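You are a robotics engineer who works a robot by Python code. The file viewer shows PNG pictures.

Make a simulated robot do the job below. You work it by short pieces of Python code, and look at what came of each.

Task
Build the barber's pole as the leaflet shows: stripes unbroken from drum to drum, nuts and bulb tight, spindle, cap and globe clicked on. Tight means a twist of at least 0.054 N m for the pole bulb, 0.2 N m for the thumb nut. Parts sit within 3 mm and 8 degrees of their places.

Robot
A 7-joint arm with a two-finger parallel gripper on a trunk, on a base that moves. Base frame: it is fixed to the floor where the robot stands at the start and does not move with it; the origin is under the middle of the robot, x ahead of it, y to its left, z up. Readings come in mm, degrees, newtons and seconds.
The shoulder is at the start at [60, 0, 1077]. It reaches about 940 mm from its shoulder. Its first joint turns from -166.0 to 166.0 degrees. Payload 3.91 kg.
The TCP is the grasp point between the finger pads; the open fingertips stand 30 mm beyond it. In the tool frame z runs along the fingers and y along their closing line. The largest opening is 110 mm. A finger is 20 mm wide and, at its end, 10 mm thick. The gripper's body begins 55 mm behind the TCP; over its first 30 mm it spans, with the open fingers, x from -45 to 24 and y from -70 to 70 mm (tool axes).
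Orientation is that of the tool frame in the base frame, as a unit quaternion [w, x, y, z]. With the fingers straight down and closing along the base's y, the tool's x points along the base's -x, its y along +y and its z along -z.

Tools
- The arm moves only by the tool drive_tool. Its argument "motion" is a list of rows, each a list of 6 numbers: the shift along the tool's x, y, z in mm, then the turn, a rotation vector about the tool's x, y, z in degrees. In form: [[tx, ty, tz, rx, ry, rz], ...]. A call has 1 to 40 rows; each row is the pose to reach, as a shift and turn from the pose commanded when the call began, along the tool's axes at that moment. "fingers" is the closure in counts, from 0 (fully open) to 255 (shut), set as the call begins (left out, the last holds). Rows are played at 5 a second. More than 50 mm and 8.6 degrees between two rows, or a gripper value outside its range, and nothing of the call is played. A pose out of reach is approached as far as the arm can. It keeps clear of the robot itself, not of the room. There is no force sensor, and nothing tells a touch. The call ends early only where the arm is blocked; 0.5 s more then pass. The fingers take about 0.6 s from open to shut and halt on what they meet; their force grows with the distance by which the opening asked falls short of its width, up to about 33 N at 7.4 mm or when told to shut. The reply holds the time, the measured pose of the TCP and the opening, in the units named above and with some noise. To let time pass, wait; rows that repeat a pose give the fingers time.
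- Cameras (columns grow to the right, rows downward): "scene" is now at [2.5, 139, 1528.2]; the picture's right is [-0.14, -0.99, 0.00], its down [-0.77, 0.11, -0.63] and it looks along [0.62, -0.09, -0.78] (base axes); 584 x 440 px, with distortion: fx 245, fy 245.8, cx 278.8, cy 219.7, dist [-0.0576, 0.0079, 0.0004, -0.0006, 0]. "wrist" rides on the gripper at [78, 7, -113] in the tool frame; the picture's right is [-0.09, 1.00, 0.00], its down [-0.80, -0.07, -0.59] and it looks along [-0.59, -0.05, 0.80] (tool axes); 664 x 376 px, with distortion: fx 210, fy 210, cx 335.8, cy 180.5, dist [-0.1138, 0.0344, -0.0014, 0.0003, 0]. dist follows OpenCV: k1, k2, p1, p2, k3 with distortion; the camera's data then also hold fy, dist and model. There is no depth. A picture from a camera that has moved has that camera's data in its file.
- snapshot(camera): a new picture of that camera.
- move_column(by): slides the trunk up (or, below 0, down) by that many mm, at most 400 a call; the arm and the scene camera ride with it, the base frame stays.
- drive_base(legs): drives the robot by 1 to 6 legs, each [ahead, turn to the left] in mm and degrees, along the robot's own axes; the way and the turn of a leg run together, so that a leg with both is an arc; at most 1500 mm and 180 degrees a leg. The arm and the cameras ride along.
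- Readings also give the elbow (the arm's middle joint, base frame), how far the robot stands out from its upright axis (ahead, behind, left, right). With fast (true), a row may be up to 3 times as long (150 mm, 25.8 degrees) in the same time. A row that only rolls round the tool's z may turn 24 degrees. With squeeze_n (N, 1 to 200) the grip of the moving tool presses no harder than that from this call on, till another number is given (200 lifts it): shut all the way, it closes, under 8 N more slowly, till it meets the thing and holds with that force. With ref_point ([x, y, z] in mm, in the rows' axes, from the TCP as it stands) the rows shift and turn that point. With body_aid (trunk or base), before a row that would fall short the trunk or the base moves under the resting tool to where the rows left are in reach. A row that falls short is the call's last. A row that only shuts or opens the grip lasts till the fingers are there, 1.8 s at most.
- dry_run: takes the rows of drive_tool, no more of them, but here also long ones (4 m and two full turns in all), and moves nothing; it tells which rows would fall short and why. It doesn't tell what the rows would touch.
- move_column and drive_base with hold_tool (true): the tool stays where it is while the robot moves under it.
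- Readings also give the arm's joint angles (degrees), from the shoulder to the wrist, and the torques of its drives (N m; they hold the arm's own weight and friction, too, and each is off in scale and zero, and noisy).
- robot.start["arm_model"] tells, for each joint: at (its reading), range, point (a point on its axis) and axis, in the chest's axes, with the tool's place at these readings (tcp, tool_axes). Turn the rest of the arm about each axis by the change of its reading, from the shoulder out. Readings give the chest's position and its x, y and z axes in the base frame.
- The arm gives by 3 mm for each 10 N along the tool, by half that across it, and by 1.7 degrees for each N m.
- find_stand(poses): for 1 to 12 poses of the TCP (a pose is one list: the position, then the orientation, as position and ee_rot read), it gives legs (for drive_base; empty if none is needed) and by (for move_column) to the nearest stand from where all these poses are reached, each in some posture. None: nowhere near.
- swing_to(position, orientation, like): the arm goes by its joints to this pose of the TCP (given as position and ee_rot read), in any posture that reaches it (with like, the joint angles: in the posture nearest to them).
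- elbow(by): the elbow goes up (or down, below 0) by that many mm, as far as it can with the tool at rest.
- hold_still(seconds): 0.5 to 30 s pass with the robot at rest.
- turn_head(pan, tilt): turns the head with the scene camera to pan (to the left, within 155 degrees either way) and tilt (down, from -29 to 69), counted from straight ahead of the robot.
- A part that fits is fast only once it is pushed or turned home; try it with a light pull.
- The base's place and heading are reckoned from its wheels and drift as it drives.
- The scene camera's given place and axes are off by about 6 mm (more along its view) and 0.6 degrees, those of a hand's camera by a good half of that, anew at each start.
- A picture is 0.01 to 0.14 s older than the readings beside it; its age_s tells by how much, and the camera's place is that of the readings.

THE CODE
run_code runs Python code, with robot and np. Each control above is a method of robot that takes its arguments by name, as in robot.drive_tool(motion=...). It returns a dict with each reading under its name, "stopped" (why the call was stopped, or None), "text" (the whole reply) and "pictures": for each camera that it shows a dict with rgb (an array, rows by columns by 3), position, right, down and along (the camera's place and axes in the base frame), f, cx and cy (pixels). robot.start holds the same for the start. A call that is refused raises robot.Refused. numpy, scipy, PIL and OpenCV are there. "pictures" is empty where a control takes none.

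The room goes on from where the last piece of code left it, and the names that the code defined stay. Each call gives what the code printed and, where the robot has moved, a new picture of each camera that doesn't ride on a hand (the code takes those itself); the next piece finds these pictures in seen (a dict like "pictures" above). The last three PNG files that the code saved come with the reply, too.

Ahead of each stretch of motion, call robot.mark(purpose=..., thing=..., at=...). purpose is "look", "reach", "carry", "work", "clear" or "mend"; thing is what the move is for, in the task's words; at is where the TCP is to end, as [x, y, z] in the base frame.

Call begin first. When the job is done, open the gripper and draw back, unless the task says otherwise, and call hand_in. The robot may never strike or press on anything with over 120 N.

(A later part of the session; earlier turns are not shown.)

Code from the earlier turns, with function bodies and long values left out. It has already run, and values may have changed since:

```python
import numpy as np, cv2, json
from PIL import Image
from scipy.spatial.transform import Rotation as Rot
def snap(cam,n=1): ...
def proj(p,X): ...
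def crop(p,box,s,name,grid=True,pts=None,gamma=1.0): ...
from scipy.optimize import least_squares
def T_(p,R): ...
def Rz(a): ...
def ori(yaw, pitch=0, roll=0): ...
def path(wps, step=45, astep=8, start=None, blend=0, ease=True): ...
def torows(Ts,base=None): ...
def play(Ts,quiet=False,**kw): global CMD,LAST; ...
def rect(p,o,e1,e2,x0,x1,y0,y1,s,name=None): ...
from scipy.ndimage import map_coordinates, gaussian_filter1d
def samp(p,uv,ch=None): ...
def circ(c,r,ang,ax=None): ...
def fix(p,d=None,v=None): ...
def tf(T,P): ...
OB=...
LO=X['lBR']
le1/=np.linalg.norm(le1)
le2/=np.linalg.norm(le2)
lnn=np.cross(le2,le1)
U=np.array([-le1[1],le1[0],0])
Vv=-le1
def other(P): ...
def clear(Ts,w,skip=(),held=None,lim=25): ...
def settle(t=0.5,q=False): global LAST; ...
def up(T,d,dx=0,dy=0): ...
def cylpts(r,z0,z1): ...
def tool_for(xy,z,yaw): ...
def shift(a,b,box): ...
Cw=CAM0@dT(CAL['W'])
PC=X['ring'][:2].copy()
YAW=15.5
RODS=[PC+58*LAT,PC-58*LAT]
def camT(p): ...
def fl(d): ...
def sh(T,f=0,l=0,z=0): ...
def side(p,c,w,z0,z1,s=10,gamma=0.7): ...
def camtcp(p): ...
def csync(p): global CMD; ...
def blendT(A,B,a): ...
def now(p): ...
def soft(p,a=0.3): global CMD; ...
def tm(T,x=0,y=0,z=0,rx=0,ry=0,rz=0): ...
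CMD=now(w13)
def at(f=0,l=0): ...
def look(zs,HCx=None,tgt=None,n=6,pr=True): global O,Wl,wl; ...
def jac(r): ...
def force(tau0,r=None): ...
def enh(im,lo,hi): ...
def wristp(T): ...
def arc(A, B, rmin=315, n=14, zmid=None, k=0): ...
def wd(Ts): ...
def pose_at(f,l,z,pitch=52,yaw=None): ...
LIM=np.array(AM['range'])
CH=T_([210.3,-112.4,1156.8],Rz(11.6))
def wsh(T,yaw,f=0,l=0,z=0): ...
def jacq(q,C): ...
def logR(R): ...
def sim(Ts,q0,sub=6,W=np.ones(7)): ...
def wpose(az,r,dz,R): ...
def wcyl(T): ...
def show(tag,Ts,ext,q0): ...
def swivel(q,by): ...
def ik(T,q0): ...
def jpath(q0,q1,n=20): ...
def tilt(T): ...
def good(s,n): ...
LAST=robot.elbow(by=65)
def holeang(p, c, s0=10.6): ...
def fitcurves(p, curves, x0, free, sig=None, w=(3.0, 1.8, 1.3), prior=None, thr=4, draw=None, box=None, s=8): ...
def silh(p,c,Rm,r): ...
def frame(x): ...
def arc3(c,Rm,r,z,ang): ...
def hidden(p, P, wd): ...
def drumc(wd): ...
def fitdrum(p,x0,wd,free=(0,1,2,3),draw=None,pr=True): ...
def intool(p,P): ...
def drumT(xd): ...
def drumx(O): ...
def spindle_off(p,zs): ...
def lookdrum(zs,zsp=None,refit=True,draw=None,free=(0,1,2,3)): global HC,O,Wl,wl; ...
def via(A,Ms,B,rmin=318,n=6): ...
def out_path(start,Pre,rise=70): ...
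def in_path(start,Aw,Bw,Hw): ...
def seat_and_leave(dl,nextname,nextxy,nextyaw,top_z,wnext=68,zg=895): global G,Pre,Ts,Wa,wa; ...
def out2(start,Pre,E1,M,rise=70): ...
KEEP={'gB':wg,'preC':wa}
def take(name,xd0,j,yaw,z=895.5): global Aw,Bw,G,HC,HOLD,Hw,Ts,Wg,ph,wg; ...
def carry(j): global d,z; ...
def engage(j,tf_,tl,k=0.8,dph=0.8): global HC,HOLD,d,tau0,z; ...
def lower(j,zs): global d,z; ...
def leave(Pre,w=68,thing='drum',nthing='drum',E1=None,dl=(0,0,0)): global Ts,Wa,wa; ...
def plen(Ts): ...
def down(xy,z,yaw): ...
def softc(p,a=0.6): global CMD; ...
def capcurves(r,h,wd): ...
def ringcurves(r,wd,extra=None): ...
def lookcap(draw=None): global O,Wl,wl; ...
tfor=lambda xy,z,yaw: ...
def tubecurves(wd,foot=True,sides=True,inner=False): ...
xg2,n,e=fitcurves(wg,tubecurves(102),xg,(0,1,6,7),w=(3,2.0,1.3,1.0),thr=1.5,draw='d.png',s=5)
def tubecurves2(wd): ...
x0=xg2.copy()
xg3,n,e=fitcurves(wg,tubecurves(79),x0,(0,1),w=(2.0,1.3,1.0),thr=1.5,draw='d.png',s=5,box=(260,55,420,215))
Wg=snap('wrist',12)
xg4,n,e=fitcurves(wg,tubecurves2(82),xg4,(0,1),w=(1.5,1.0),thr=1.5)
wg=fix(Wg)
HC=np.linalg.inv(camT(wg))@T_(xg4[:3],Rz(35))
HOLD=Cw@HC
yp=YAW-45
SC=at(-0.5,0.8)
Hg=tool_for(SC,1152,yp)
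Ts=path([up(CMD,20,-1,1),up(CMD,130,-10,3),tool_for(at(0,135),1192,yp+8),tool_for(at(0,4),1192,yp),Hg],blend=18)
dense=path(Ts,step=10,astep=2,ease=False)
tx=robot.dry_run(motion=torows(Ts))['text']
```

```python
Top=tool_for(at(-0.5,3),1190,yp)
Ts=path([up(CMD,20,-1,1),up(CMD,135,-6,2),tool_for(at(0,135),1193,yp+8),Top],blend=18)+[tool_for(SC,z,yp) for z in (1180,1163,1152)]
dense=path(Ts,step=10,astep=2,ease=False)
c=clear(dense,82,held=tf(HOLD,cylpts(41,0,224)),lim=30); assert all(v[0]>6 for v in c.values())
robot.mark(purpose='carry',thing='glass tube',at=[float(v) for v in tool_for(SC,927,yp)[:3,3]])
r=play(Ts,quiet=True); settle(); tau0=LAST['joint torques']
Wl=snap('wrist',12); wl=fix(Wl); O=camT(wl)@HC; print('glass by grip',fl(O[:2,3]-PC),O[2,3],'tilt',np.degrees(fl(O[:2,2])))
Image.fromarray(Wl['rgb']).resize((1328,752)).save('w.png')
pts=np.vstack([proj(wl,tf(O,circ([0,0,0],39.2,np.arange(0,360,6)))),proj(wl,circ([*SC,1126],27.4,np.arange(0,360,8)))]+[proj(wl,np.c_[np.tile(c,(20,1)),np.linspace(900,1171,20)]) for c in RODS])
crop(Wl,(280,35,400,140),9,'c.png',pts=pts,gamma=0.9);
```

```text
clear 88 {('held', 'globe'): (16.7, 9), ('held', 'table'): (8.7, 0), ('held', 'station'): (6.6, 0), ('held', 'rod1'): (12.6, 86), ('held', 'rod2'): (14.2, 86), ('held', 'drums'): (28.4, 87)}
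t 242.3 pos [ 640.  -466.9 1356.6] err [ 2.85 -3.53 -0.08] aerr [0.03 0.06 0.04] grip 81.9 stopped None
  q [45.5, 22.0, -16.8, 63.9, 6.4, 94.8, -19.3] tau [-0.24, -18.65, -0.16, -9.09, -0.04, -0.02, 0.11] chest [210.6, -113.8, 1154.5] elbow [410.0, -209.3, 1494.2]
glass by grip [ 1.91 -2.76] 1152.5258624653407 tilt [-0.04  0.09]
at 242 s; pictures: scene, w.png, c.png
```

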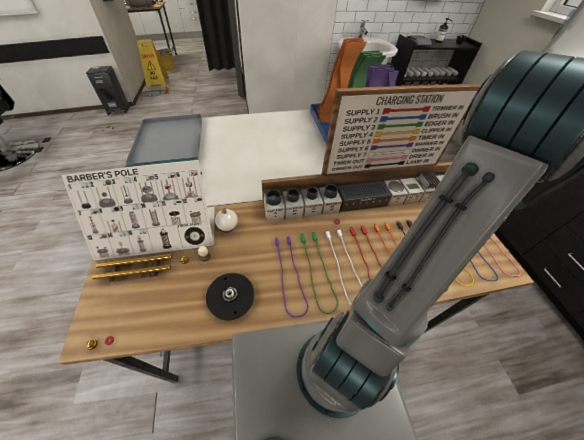

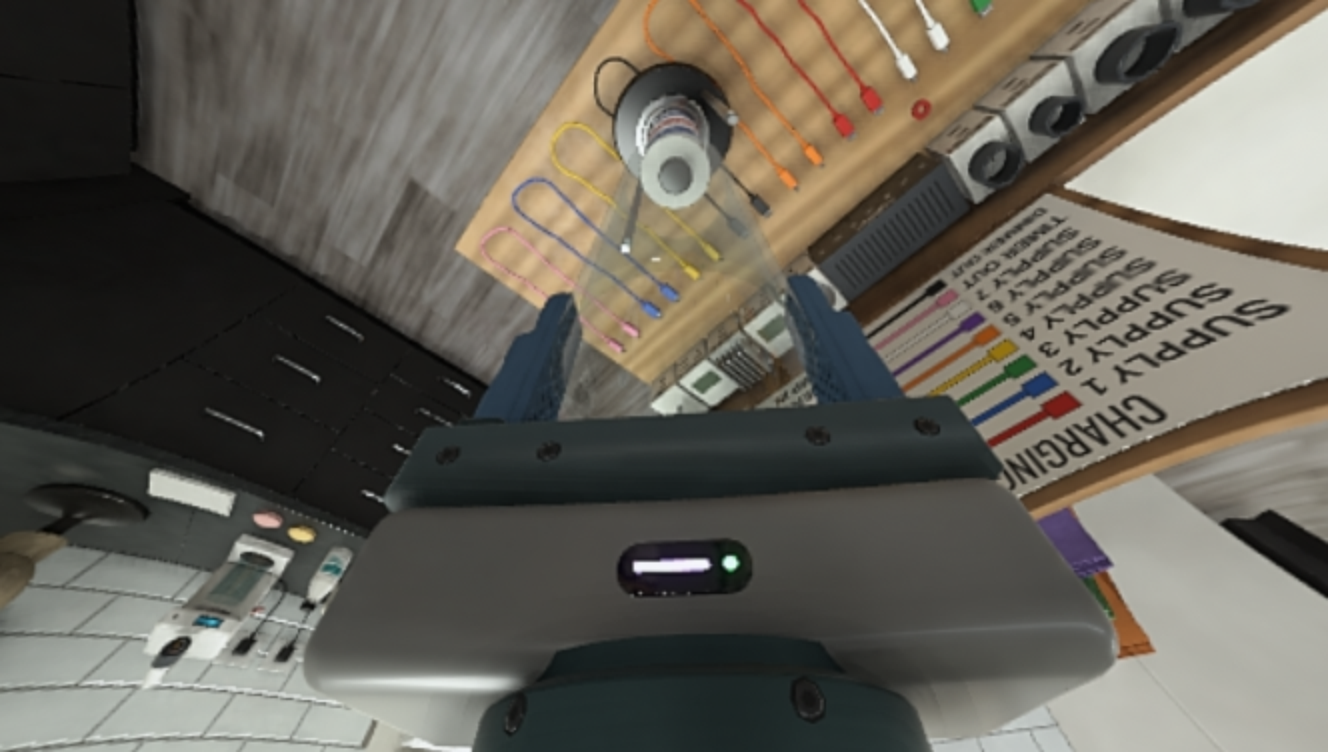

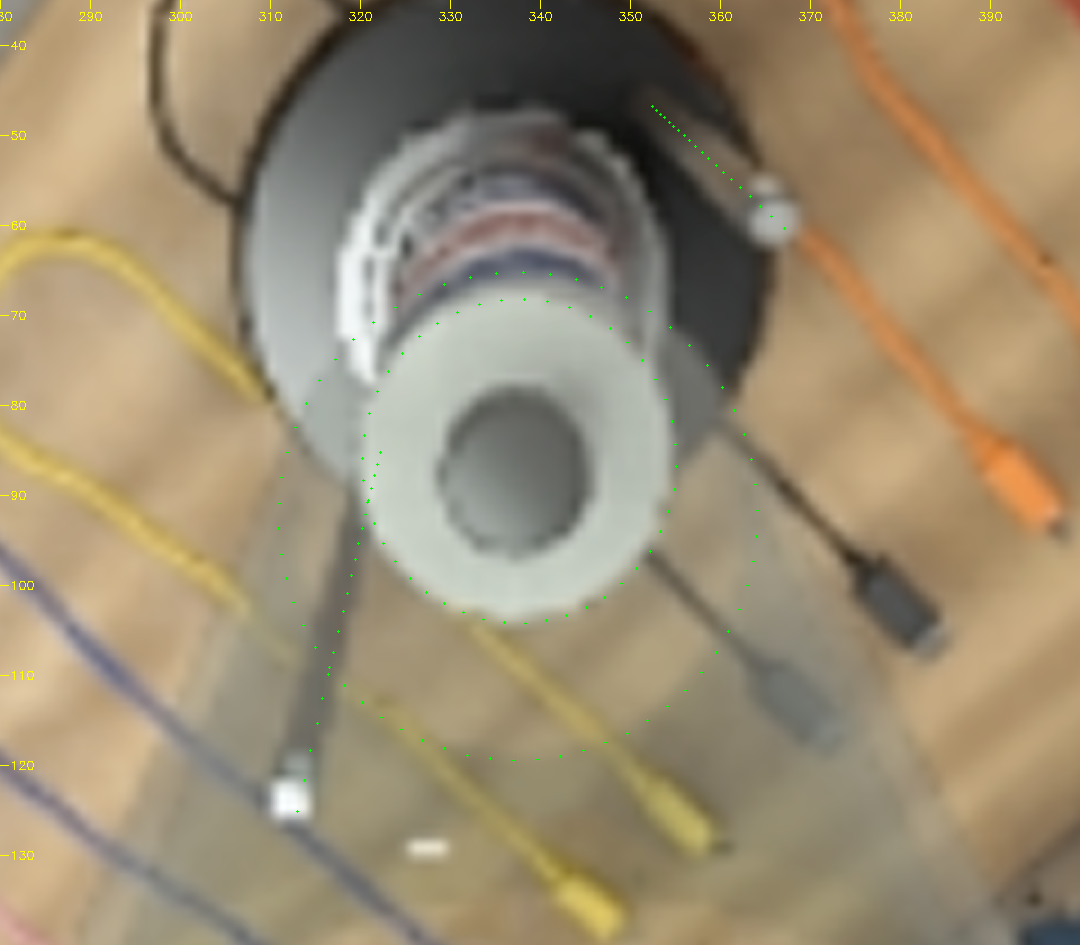

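```python
xr_,n,e=fitcurves(wl,ringcurves(27.4,82),[*SC,1126.0,0,0,0,27.4],(0,1)); print('drum top',fl(xr_[:2]-PC),n,e)
xc4,n4,e4=fitcurves(wl,capcurves(12.5,13,82),[*SC,1126.3,0,0,0,12.51,12.25],(0,1)); print('cap',fl(xc4[:2]-PC),n4,e4)
dxy=(xr_[:2]+xc4[:2])/2-O[:2,3]; print('move',fl(dxy))
T1=up(CMD,-8,*(0.9*dxy)); T2=up(T1,944-(O[2,3]-8))
r=play([T1]+path([T2],start=T1,step=28),quiet=True); settle(); print(force(tau0))
Wl=snap('wrist',12); wl=fix(Wl); O=camT(wl)@HC; print('glass by grip',fl(O[:2,3]-PC),O[2,3],'tilt',np.degrees(fl(O[:2,2])))
xr_,n,e=fitcurves(wl,ringcurves(27.4,82),[*SC,1126.0,0,0,0,27.4],(0,1),w=(5,3,1.5)); print('drum top',fl(xr_[:2]-PC),n,e)
xc4,n4,e4=fitcurves(wl,capcurves(12.5,13,82),[*xr_[:2],1126.3,0,0,0,12.51,12.25],(0,1)); print('cap',fl(xc4[:2]-PC),n4,e4)
Image.fromarray(Wl['rgb']).resize((1328,752)).save('w.png')
pts=np.vstack([proj(wl,tf(O,circ([0,0,0],39.2,np.arange(0,360,6)))),proj(wl,circ([*SC,927],42.3,np.arange(0,360,8)))]+[proj(wl,np.c_[np.tile(c,(20,1)),np.linspace(900,1171,20)]) for c in RODS])
crop(Wl,(285,35,395,135),10,'c.png',pts=pts,gamma=0.9);
```

```text
drum top [-1.75  0.98] 118 0.2124987424261994
cap [-1.48  0.69] 96 0.3141203377292516
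move [-3.52  3.59]
t 245.2 pos [ 637.2 -462.3 1150.3] err [ 3.97 -1.2   2.15] aerr [0.03 0.06 0.04] grip 81.9 stopped None
  q [44.1, 24.6, -16.0, 94.4, 7.6, 61.9, -21.0] tau [-0.32, -19.46, -0.44, -9.07, -0.04, -0.05, 0.1] chest [210.6, -113.7, 1154.5] elbow [425.4, -211.5, 1487.1]
[-0.32  0.31  1.28]
glass by grip [-0.71 -0.05] 945.6193779236177 tilt [0.02 0.03]
drum top [-2.46 -0.45] 115 0.3651040004412187
cap [-2.16 -0.7 ] 96 0.2969686202030538
at 245 s; pictures: scene, w.png, c.png
```

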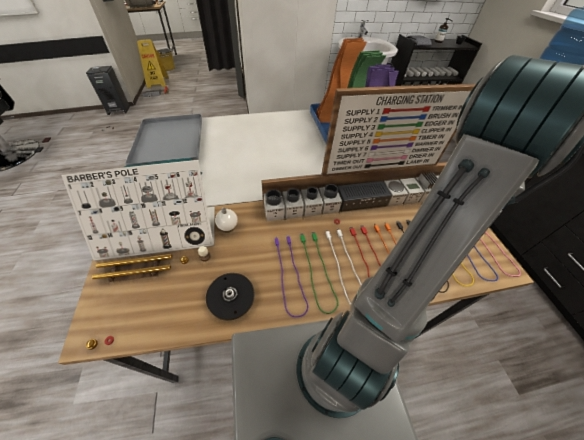

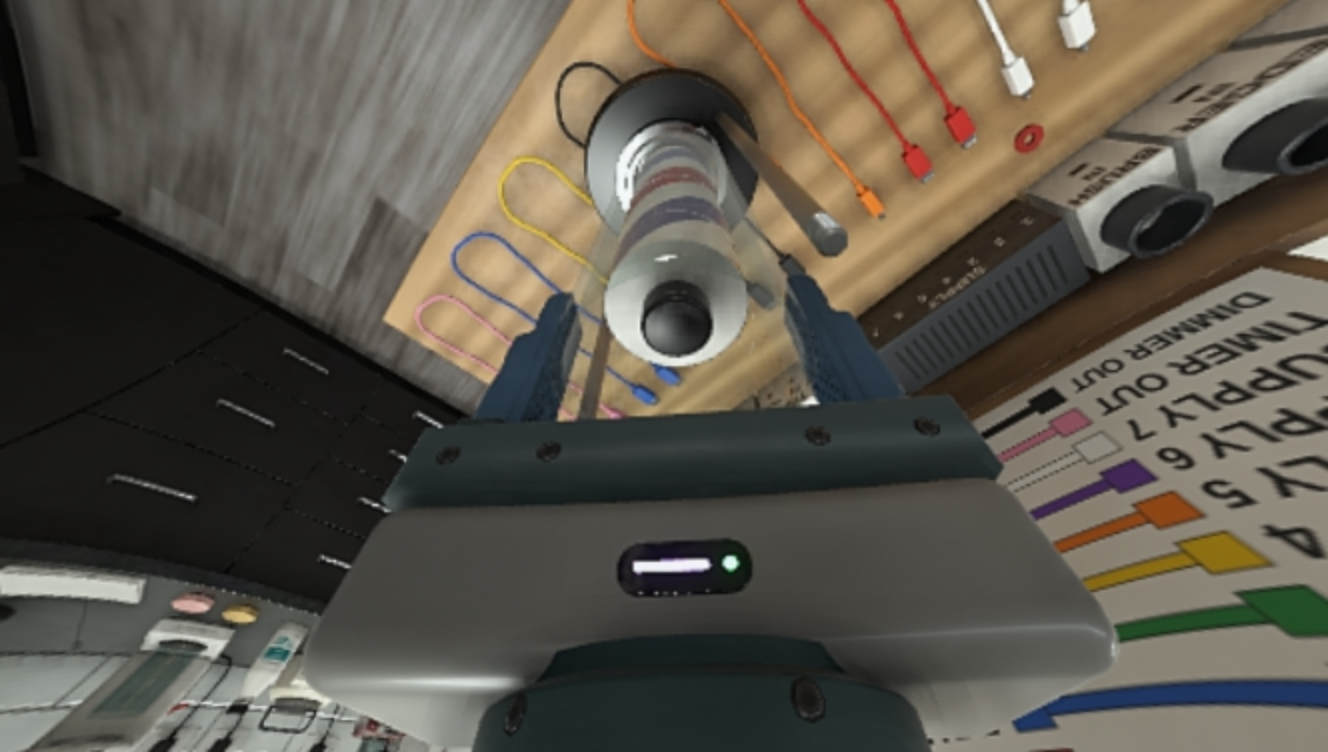

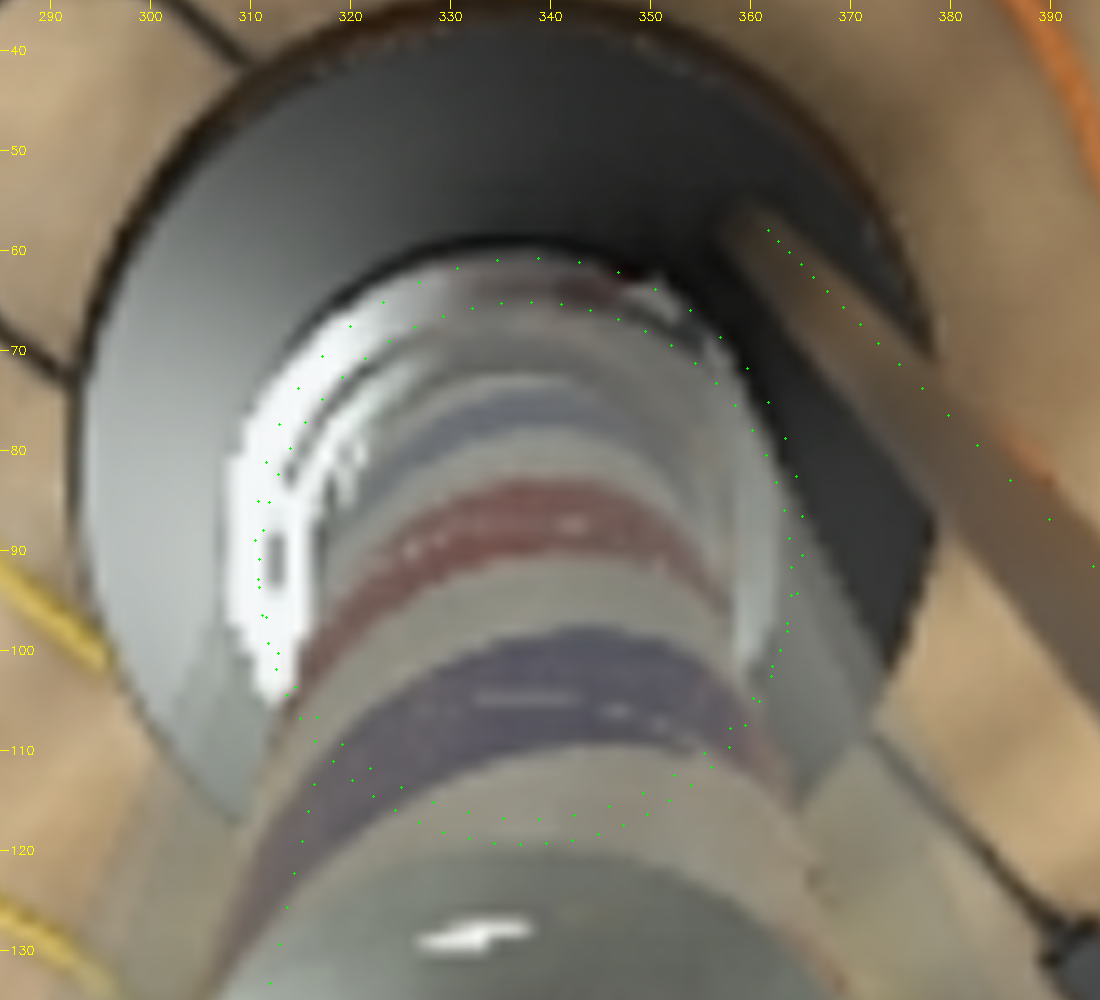

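```python
def movecam(p,x):
    # x: shift (3, base axes), small turn (3, deg, base axes) about the camera
    q=dict(p); R=Rot.from_rotvec(np.radians(x[3:6])).as_matrix(); q['position']=p['position']+x[:3]
    for k in('right','down','along'): q[k]=R@p[k]
    return q
def fitcam(p,feats,wd,sig=(2,2,1,.4,.4,.4),w=(3.5,2.0,1.3),thr=3,draw=None,box=None,s=6,pr=True,hide=None):
    x=np.zeros(6); sig=np.array(sig,float)
    for wi in w:
        q=movecam(p,x); P,Tn=[np.concatenate(a) for a in zip(*feats(q))]; m=~hidden(q,P,wd)
        if hide is not None: m&=~hide(q,P)
        uv=proj(q,P); t=proj(q,P+0.3*Tn)-uv; t/=np.linalg.norm(t,axis=1)[:,None]+1e-12; n=np.c_[-t[:,1],t[:,0]]
        o=np.arange(-wi-2,wi+2.01,0.1); col=samp(q,uv[:,None]+o[None,:,None]*n[:,None])
        g=np.linalg.norm(gaussian_filter1d(col,5,axis=1,order=1,mode='nearest'),axis=2)*10; g[:,:20]=0; g[:,-20:]=0
        i=g.argmax(1); ok=m&(i>20)&(i<len(o)-21)&(g.max(1)>thr)&(uv[:,0]>3)&(uv[:,1]>3)&(uv[:,0]<p['rgb'].shape[1]-4)&(uv[:,1]<p['rgb'].shape[0]-4)
        e=uv+o[i][:,None]*n
        sol=least_squares(lambda y:np.r_[((proj(movecam(p,y),P[ok])-e[ok])*n[ok]).sum(1)/0.4,y/sig*2],x,loss='cauchy',f_scale=1.2); x=sol.x
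    q=movecam(p,x)
    if pr: print('camera moved',fl(x[:2]),round(x[2],2),'turned',x[3:],ok.sum(),'res %.2f'%(np.median(np.abs(sol.fun[:-6]))*0.4))
    if draw:
        Q=proj(q,P[ok]); lo=Q.min(0)-12; hi=Q.max(0)+12; crop(q,box or (int(lo[0]),int(lo[1]),int(hi[0]),int(hi[1])),s,draw,pts=Q,gamma=0.8)
    return q
I3=np.eye(3)
def f_cyl(p,c,r,z0,z1,n=30):
    c3=np.r_[c[:2],0]; a,h,_=silh(p,c3,I3,r); zz=np.linspace(z0,z1,n)
    return [(arc3(c3,I3,r,zz,np.full(n,a+sg*h))[0],np.tile([0,0,1.],(n,1))) for sg in(-1,1)]
def f_near(p,c,r,z,n=40,m=5):
    c3=np.r_[c[:2],0]; a,h,_=silh(p,c3,I3,r) if np.linalg.norm(p['position'][:2]-c3[:2])>r+1 else (np.degrees(np.arctan2(*(p['position'][:2]-c3[:2])[::-1])),m+1,0)
    return [arc3(c3,I3,r,z,np.linspace(-h+m,h-m,n)+a)]
def f_far(p,c,r,z,n=40,lim=180):
    c3=np.r_[c[:2],0]; a,h,_=silh(p,c3,I3,r); an=np.linspace(h+4,lim,n)
    return [arc3(c3,I3,r,z,a+an),arc3(c3,I3,r,z,a-an)]
def polefeats(q):
    return f_cyl(q,RODS[0],3.8,935,1155,50)+f_cyl(q,RODS[1],3.8,1085,1150,20)+f_far(q,RODS[0],3.7,1171,10)+f_far(q,PC,75,899.3,40,125)
wq=fitcam(wl,polefeats,82,draw='d.png')
O=camT(wq)@HC; print('glass by grip',fl(O[:2,3]-PC),O[2,3],'tilt',np.degrees(fl(O[:2,2])))
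xr_,n,e=fitcurves(wq,ringcurves(27.4,82),[*SC,1126.0,0,0,0,27.4],(0,1),w=(5,3,1.5)); print('drum top',fl(xr_[:2]-PC),n,e)
def collarcurves(x,p,xr):
    c,Rm=frame(x); a,h,_=silh(p,np.r_[PC,0],I3,42); P,T=arc3(c,Rm,x[6],0,a+np.linspace(-125,125,70)); return [(P,T,np.ones(70,bool))]
xk,n,e=fitcurves(wq,collarcurves,[*SC,924,0,0,0,42.5],(0,1,6),draw='c.png',s=12); print('collar',fl(xk[:2]-PC),xk[6],n,e)
```

```text
camera moved [1.52 2.49] 7.2 turned [-0.04 -0.39 -0.17] 197 res 0.26
glass by grip [2.68 1.46] 953.3220818311527 tilt [-0.35  0.18]
drum top [0.48 1.43] 58 0.5618487479576568
collar [ 1.98 -2.08] 44.32334183183876 67 0.29162493900816877
at 245 s; pictures: d.png, c.png
```

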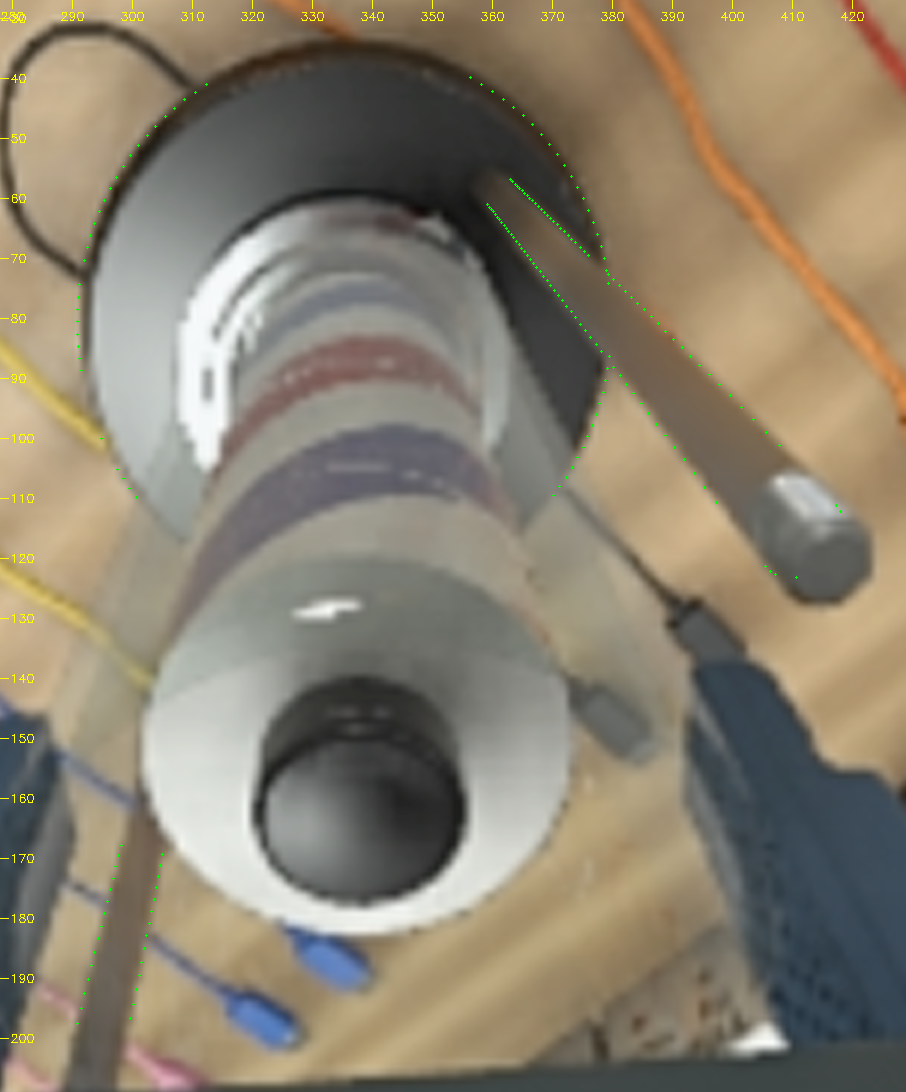

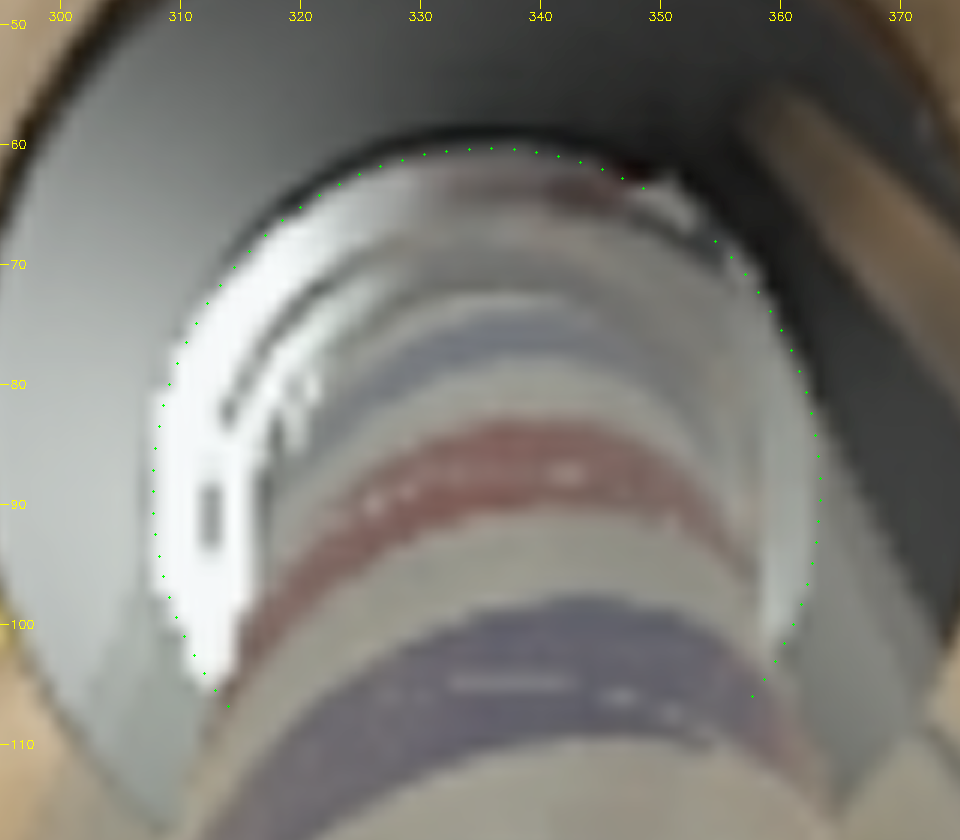

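```python
def fitcam(p,feats,wd,sig=(2,2,.7,.3,.3,.3),w=(3.5,2.0,1.3),thr=3,draw=None,box=None,s=6,pr=True,hide=None):
    x=np.zeros(6); sig=np.array(sig,float)
    for wi in w:
        q=movecam(p,x); P,Tn=[np.concatenate(a) for a in zip(*feats(q))]; m=~hidden(q,P,wd)
        if hide is not None: m&=~hide(q,P)
        uv=proj(q,P); t=proj(q,P+0.3*Tn)-uv; t/=np.linalg.norm(t,axis=1)[:,None]+1e-12; n=np.c_[-t[:,1],t[:,0]]
        o=np.arange(-wi-2,wi+2.01,0.1); col=samp(q,uv[:,None]+o[None,:,None]*n[:,None])
        g=np.linalg.norm(gaussian_filter1d(col,5,axis=1,order=1,mode='nearest'),axis=2)*10; g[:,:20]=0; g[:,-20:]=0
        i=g.argmax(1); ok=m&(i>20)&(i<len(o)-21)&(g.max(1)>thr)&(uv[:,0]>3)&(uv[:,1]>3)&(uv[:,0]<p['rgb'].shape[1]-4)&(uv[:,1]<p['rgb'].shape[0]-4)
        e=uv+o[i][:,None]*n
        def f(y):
            r=((proj(movecam(p,y),P[ok])-e[ok])*n[ok]).sum(1)/0.4
            return np.r_[np.sign(r)*np.sqrt(1.5*np.log1p(r*r/1.5)),y/sig*3]
        sol=least_squares(f,x); x=sol.x
    q=movecam(p,x)
    if pr: print('camera moved',fl(x[:2]),round(x[2],2),'turned',x[3:],ok.sum(),'res %.2f'%(np.median(np.abs(sol.fun[:-6]))*0.4))
    if draw:
        Q=proj(q,P[ok]); lo=Q.min(0)-12; hi=Q.max(0)+12; crop(q,box or (int(lo[0]),int(lo[1]),int(hi[0]),int(hi[1])),s,draw,pts=Q,gamma=0.8)
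    return q
def polefeats(q,rb=73.5):
    return f_cyl(q,RODS[0],3.8,935,1155,50)+f_cyl(q,RODS[1],3.8,1085,1150,20)+f_far(q,PC,rb,899.3,40,125)
for tag,q in (('raw',wl),('fit',fitcam(wl,polefeats,82,draw='d.png'))):
    O=camT(q)@HC; print(tag,'glass',fl(O[:2,3]-PC),O[2,3],'tilt',np.degrees(fl(O[:2,2])))
    xr_,n,e=fitcurves(q,ringcurves(27.4,82),[*SC,1126.0,0,0,0,27.4],(0,1,2),w=(5,3,1.5)); print('  drum top',fl(xr_[:2]-PC),xr_[2],n,e)
    for zc in (920,926):
        xk,n,e=fitcurves(q,collarcurves,[*SC,zc,0,0,0,42.5],(0,1,6)); print('  collar',zc,fl(xk[:2]-PC),xk[6],n,e)
```

```text
camera moved [1.29 2.03] 0.19 turned [ 0.1  -0.42 -0.1 ] 176 res 0.27
raw glass [-0.71 -0.05] 945.6193779236177 tilt [0.02 0.03]
  drum top [-2.04 -1.25] 1124.4320774520886 112 0.1585246900332486
  collar 920 [-2.07 -2.88] 43.91679520957613 67 0.24424957210079973
  collar 926 [-3.06 -1.86] 43.13330827744493 68 0.2731165677047548
fit glass [2.89 1.79] 946.2462904041975 tilt [-0.42  0.05]
  drum top [0.2  0.75] 1125.1963887277814 112 0.1780310297335453
  collar 920 [ 1.68 -1.08] 43.88564474419815 68 0.2821183266707604
  collar 926 [ 0.71 -0.01] 43.12390026879996 68 0.2751044334858414
at 245 s; pictures: d.png
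```

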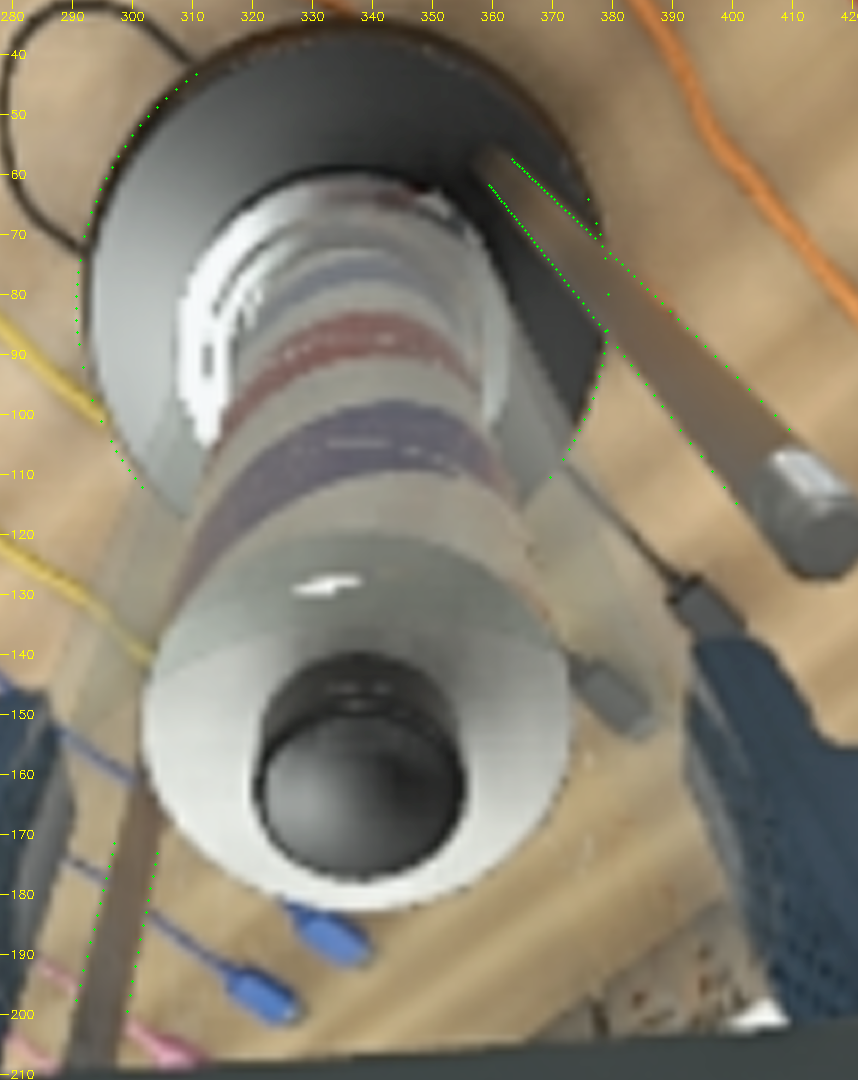

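```python
tau0=LAST['joint torques']
def lookglass(draw=None):
    global Wl,wl,O
    Wl=snap('wrist',12); wl=fix(Wl); O=camT(wl)@HC
    xr_,n,e=fitcurves(wl,ringcurves(27.4,82),[*at(-1.5,0),1125,0,0,0,27.4],(0,1,2),w=(5,3,1.5))
    xk,n2,e2=fitcurves(wl,collarcurves,[*at(-1.5,-1),924,0,0,0,43.4],(0,1),draw=draw,s=12)
    print('glass',fl(O[:2,3]-PC),'z %.2f'%O[2,3],'tilt',np.degrees(fl(O[:2,2])),'| drum top',fl(xr_[:2]-PC),round(xr_[2],1),'| collar',fl(xk[:2]-PC),'| force',force(tau0))
T1=sh(CMD,-1.8,-1.9,-5); T2=sh(T1,0,0,-10.5)
r=play([T1]+[blendT(T1,T2,a) for a in (0.25,0.5,0.75,1)],quiet=True); settle()
lookglass('c.png')
```

```text
t 247.0 pos [ 635.4 -465.1 1132.8] err [ 3.4  -1.69  0.15] aerr [0.03 0.06 0.15] grip 81.9 stopped None
  q [44.7, 25.9, -15.8, 95.3, 8.2, 60.0, -21.8] tau [-0.25, -19.7, -0.66, -9.05, -0.07, -0.47, 0.12] chest [210.6, -113.7, 1154.5] elbow [428.1, -220.5, 1479.6]
glass [-3.3  -1.76] z 927.82 tilt [ 0.02 -0.15] | drum top [-2.12 -0.84] 1123.9 | collar [-2.46 -2.08] | force [ 0.31 -1.21 -0.07]
at 247 s; pictures: scene, c.png
```

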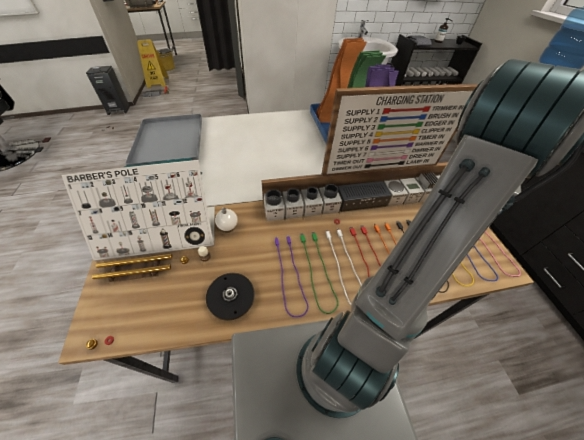

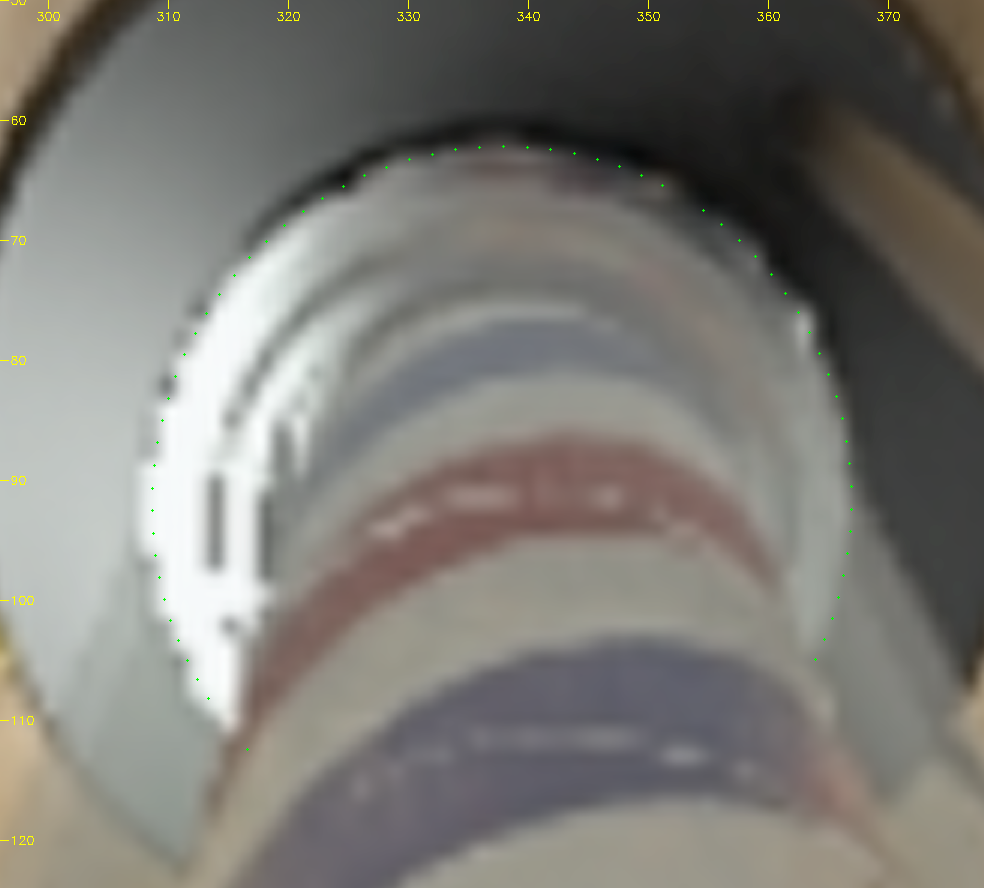

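```python
T1=sh(CMD,0.7,0.6,-4.0)
r=play([blendT(CMD,T1,0.5),T1],quiet=True); settle()
lookglass('c.png'); KEEP['glassset']=wl
```

```text
t 248.3 pos [ 635.3 -463.6 1132.4] err [ 2.79 -0.95  3.75] aerr [-0.19  0.11  0.15] grip 81.9 stopped None
  q [44.5, 25.8, -15.8, 95.9, 8.0, 59.2, -21.6] tau [-0.05, -17.19, -0.62, -7.69, -0.12, -0.47, 0.09] chest [210.3, -113.4, 1154.5] elbow [430.8, -217.2, 1481.1]
glass [-4.24 -1.79] z 926.01 tilt [0.02 0.12] | drum top [-2.92 -1.05] 1124.1 | collar [-3.3  -1.93] | force [ 0.1  -1.57 -4.91]
at 248 s; pictures: scene, c.png
```

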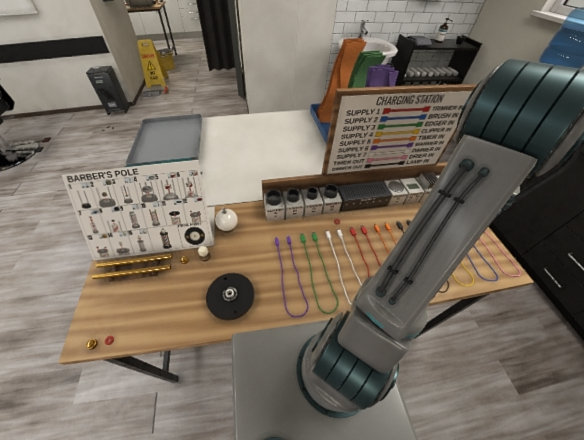

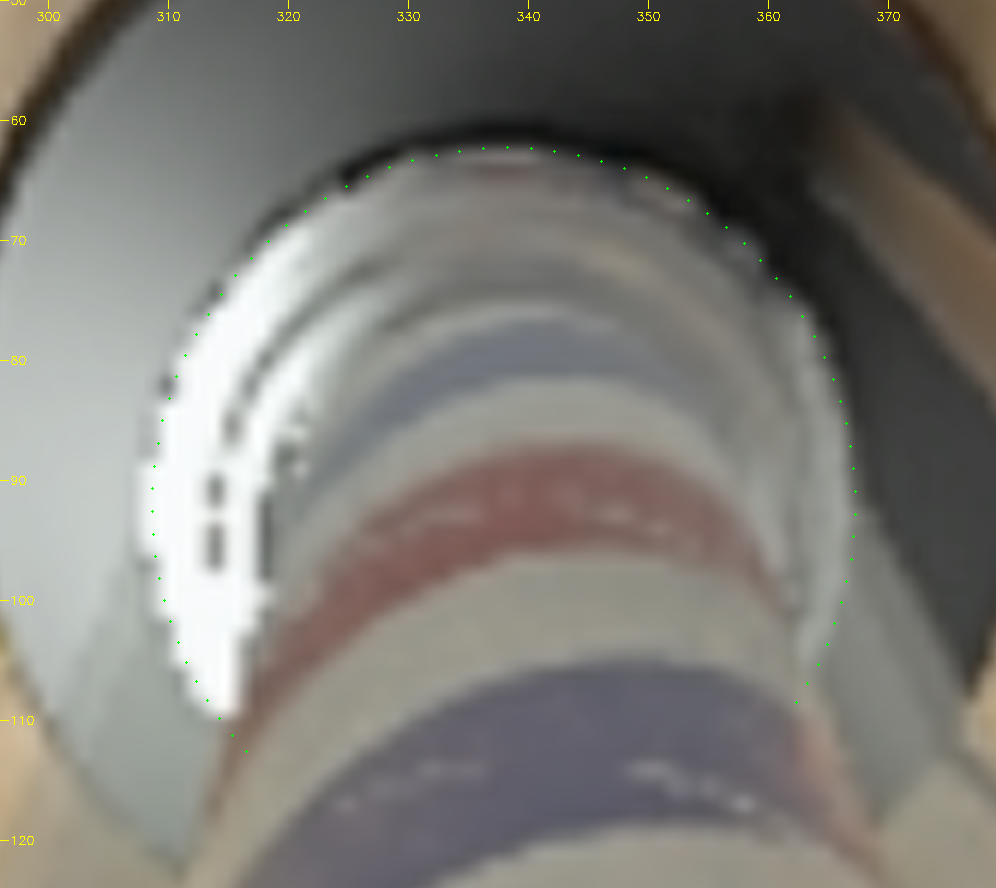

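```python
S=fix(snap('scene',10))
def uv3(u,v,z): return u*U+v*Vv+np.array([0,0,z])
def tuv(P): P=np.array(P); return np.array([P[...,:2]@U[:2],P[...,:2]@Vv[:2]]).T
print(U,Vv,tuv([[590,403],[551,396],[538,652],[495,642]]))
def tview(p,z,u0,u1,v0,v1,s):
    im=rect(p,np.array([0,0,z],float),-Vv,U,-v1,-v0,u0,u1,s)
    for v in range(int(np.ceil(v0/20)*20),int(v1),20): X=int((v1-v)*s); cv2.line(im,(X,0),(X,8),(255,255,0),1); cv2.putText(im,str(v),(X-12,20),0,0.4,(255,255,0),1)
    for u in range(int(np.ceil(u0/10)*10),int(u1),10): Y=int((u1-u)*s); cv2.line(im,(0,Y),(8,Y),(255,255,0),1); cv2.putText(im,str(u),(10,Y+4),0,0.4,(255,255,0),1)
    return im
def fview(p,u,v0,v1,z0,z1,s):
    im=rect(p,u*U,-Vv,np.array([0,0,1.]),-v1,-v0,z0,z1,s)
    for v in range(int(np.ceil(v0/20)*20),int(v1),20): X=int((v1-v)*s); cv2.line(im,(X,0),(X,8),(255,255,0),1); cv2.putText(im,str(v),(X-12,20),0,0.4,(255,255,0),1)
    for z in range(int(np.ceil(z0/10)*10),int(z1),10): Y=int((z1-z)*s); cv2.line(im,(0,Y),(8,Y),(255,255,0),1); cv2.putText(im,str(z),(10,Y+4),0,0.4,(255,255,0),1)
    return im
Image.fromarray(np.vstack([tview(p,876,595,710,230,550,4) for p in (S,KEEP['preglass'])])).save('c.png')
Image.fromarray(np.vstack([fview(KEEP[k],625,230,550,850,905,4) for k in ('preE','gdE','preD','gdD')])).save('d.png')
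```

```text
[0.98 0.22 0.  ] [-0.22  0.98 -0.  ] [[664.65 262.19]
 [625.07 264.01]
 [669.14 516.52]
 [625.   516.3 ]]
at 248 s; pictures: c.png, d.png
```

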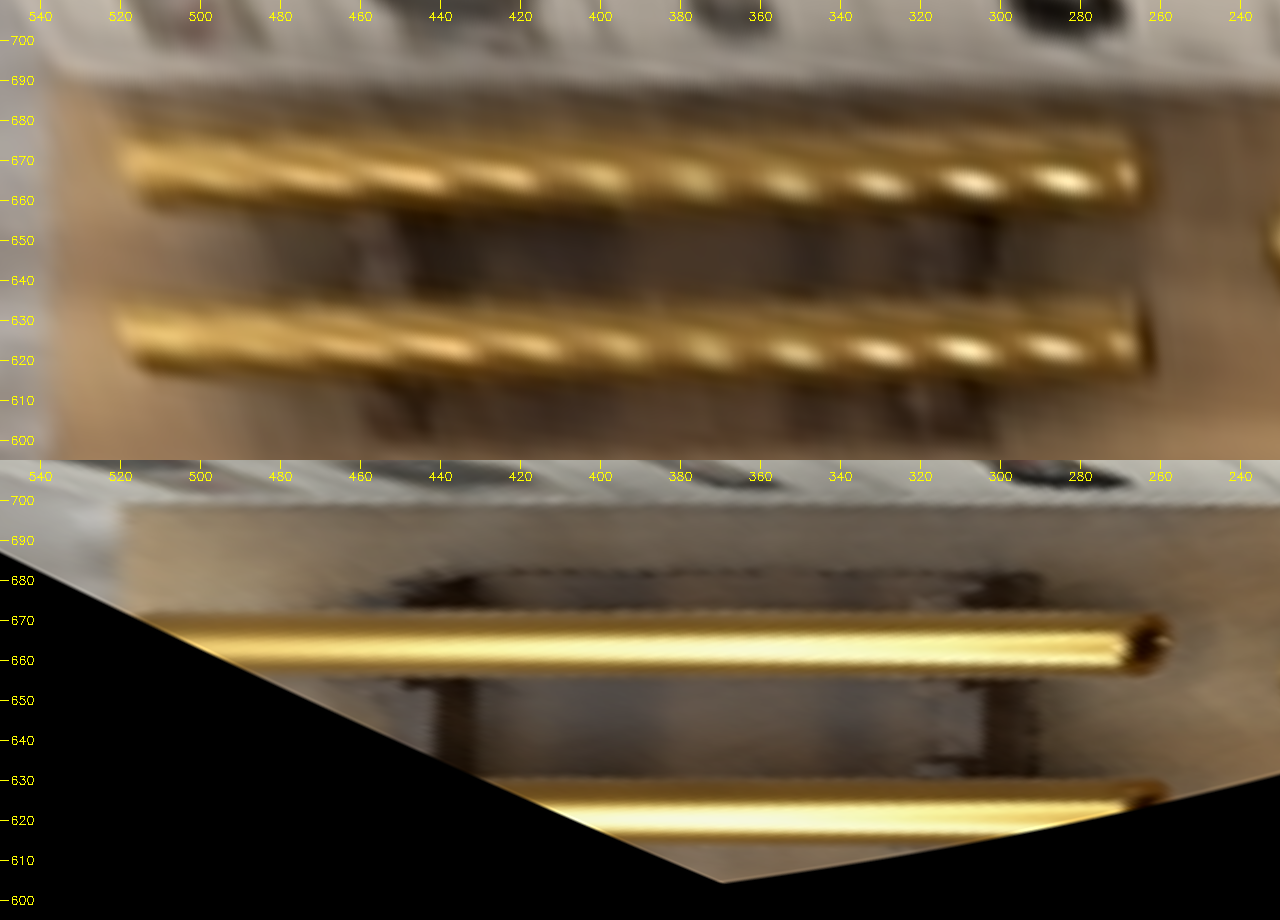

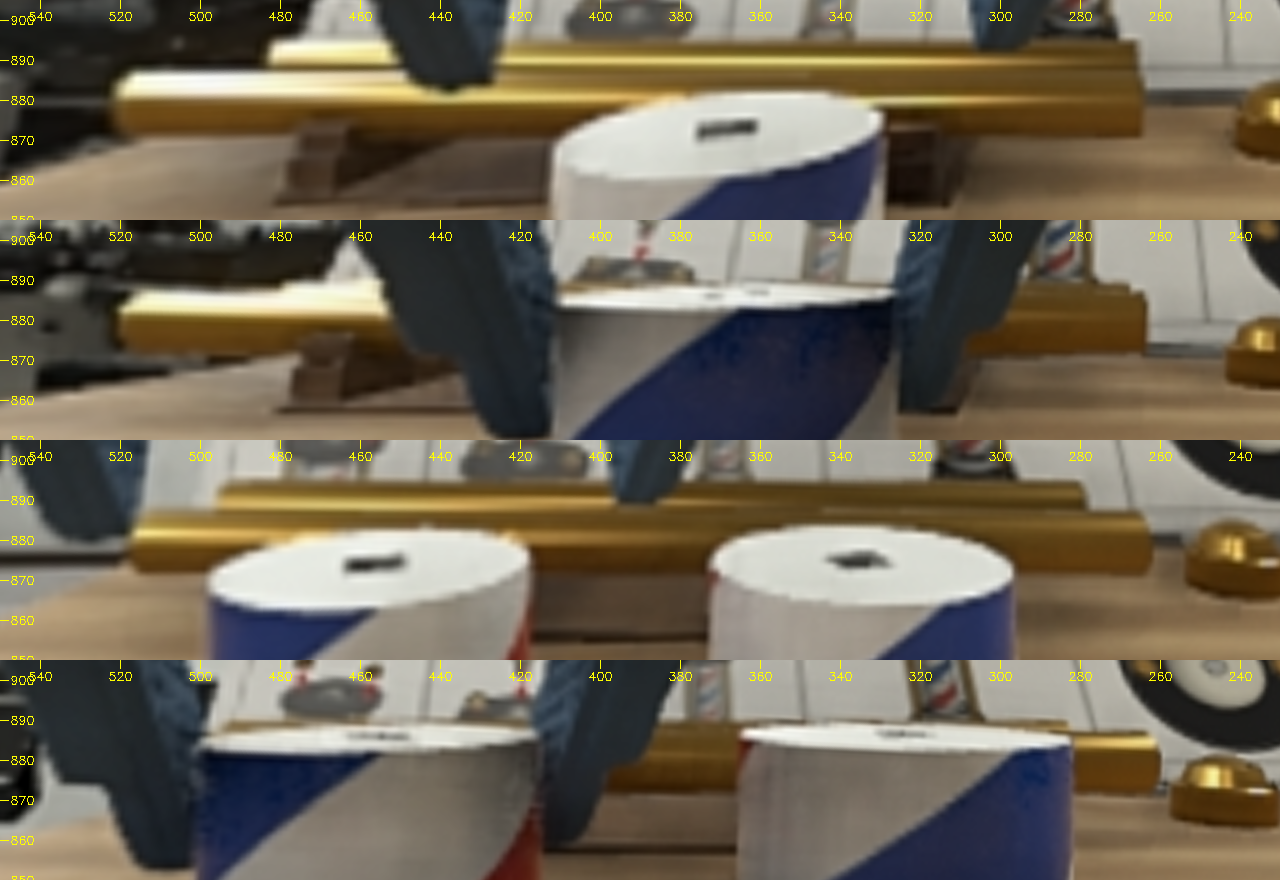

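```python
print(np.round(CH,2))
def sl_tool(xy,zb,yaw,th,z0=26,g=126):
    # tool pose that holds an upright sleeve (foot at zb), g above its foot, axis crossing the tool's z at z0
    R=ori(yaw,th); return T_(np.r_[xy[:2],zb+g]-z0*R[:,2],R)
def ikfree(T,q0,tries=1):
    best=None
    for k in range(tries):
        qi=np.clip(np.array(q0,float)+(np.random.randn(7)*40 if k else 0),LIM[:,0]+1,LIM[:,1]-1)
        def f(q):
            Tq=jacq(q,CH)[0]; return np.r_[(Tq[:3,3]-T[:3,3]),np.degrees(logR(Tq[:3,:3]@T[:3,:3].T))*3,0.002*(q-q0)]
        s=least_squares(f,qi,bounds=(LIM[:,0],LIM[:,1]),max_nfev=60)
        e=np.linalg.norm(s.fun[:6])
        if best is None or e<best[0]: best=(e,s.x)
        if e<0.3: break
    return best
qn=np.array([57,30,-20,90,80,80,-130.])
for th in (42,50,60,75,90):
    row=[]
    for zb in (1040,970,899):
        mx=None; q=qn
        for yaw in range(35,106,5):
            e,q=ikfree(sl_tool(RODS[1],zb,yaw,th),q,2)
            if e>0.5: break
            mx=(yaw,np.round(q).astype(int).tolist())
        row.append(mx)
    print(th,row)
```

```text
[[   0.98   -0.2     0.    210.3 ]
 [   0.2     0.98    0.   -112.4 ]
 [   0.      0.      1.   1156.8 ]
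 [   0.      0.      0.      1.  ]]
42 [(85, [68, 54, -1, 44, 27, 115, -138]), (100, [70, 62, 13, 40, 10, 115, -148]), (105, [59, 68, -18, 41, 28, 113, -164])]
50 [(105, [83, 116, 105, 74, 85, 114, -164]), (105, [26, 93, -63, 48, -45, 114, -72]), (105, [53, 59, -19, 56, 18, 95, 14])]
60 [(75, [84, 62, 31, 43, 23, 115, -119]), (80, [81, 68, 27, 41, 20, 115, -127]), (80, [71, 71, -2, 42, 39, 115, -141])]
75 [(70, [88, 66, 35, 45, 32, 115, -114]), (70, [83, 69, 18, 47, 40, 115, -125]), (75, [87, 84, 46, 36, 14, 115, -119])]
90 [(105, [49, 42, 11, 107, -113, 93, -63]), (70, [92, 82, 52, 42, 26, 115, -110]), (70, [92, 94, 66, 36, 10, 115, -109])]
at 248 s; pictures: none, as the robot has not moved
```

```python
TH=48; Z0=29.0; GG=118; SL=252
OB['tube']=(*at(0,0.5),41,926,1151); OB.pop('drums',None); OB.pop('spindle',None)
ds=np.array([np.sin(np.radians(TH)),0,np.cos(np.radians(TH))])
print('overreach',10*np.cos(np.radians(TH))+(30-Z0)*np.sin(np.radians(TH)))
YP=12.8-90
def sl_pick(u,v,z=879,roll=0):
    R=Rot.from_rotvec(np.radians(roll)*Vv).as_matrix()@ori(YP,TH-90); return T_(uv3(u,v,z)-Z0*R[:,2],R)
def sl_tool(xy,zb,yaw): 
    R=ori(yaw,TH); return T_(np.r_[xy[:2],zb+GG]-Z0*R[:,2],R)
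def sl_pts():
    e1=np.array([0,1.,0]); e2=np.cross(ds,e1); a=np.radians(np.arange(0,360,45))
    return np.vstack([np.array([0,0,Z0])+t*ds+8*(np.outer(np.cos(a),e1)+np.outer(np.sin(a),e2)) for t in np.linspace(GG-SL,GG,43)])
_other=globals().get('_other',other)
SLV={'near':624.,'far':665.}
def other(P):
    o=_other(P); u=P@U; v=P@Vv
    for n,u0 in SLV.items(): o['sl_'+n]=np.hypot(np.maximum(np.hypot(u-u0,P[:,2]-879)-8,0),np.maximum(np.abs(v-390)-126,0))
    return o
for nm,u0 in SLV.items():
    for roll in (0,-15,-25,15):
        G=sl_pick(u0,516-GG,roll=roll); print(nm,roll,np.round(G[:3,2]@U,2),end=' '); clear(G,30,skip=('sl_'+nm,),lim=30)
print(LO,le1,le2,lnn,tuv(LO))
```

```text
overreach 7.434450889065976
near 0 0.0 clear 1 {('finger', 'table'): (12.3, 0), ('finger', 'sl_far'): (8.0, 0), ('body', 'sl_far'): (24.3, 0)}
near -15 0.19 clear 1 {('finger', 'table'): (6.0, 0), ('finger', 'sl_far'): (6.9, 0)}
near -25 0.31 clear 1 {('finger', 'table'): (2.4, 0), ('finger', 'sl_far'): (7.7, 0), ('body', 'table'): (23.6, 0)}
near 15 -0.19 clear 1 {('finger', 'table'): (6.0, 0), ('finger', 'sl_far'): (2.5, 0), ('body', 'leaflet'): (26.8, 0), ('body', 'sl_far'): (13.7, 0)}
far 0 0.0 clear 1 {('finger', 'leaflet'): (15.5, 0), ('finger', 'table'): (12.3, 0), ('finger', 'sl_near'): (8.0, 0), ('body', 'leaflet'): (5.0, 0), ('body', 'sl_near'): (24.3, 0)}
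far -15 0.19 clear 1 {('finger', 'leaflet'): (17.9, 0), ('finger', 'table'): (6.0, 0), ('finger', 'sl_near'): (2.5, 0), ('body', 'leaflet'): (21.2, 0), ('body', 'sl_near'): (13.7, 0)}
far -25 0.31 clear 1 {('finger', 'leaflet'): (20.4, 0), ('finger', 'table'): (2.4, 0), ('finger', 'sl_near'): (0.0, 0), ('body', 'table'): (23.6, 0), ('body', 'sl_near'): (7.0, 0)}
far 15 -0.19 clear 1 {('finger', 'leaflet'): (14.8, 0), ('finger', 'table'): (6.0, 0), ('finger', 'sl_near'): (6.9, 0), ('body', 'leaflet'): (-8.8, 0), ('wrist', 'leaflet'): (25.3, 0)}
[656.81 272.77 859.44] [ 0.22 -0.98  0.  ] [0.49 0.11 0.87] [ 0.85  0.19 -0.5 ] [700.94 120.38]
at 248 s; pictures: none, as the robot has not moved
```

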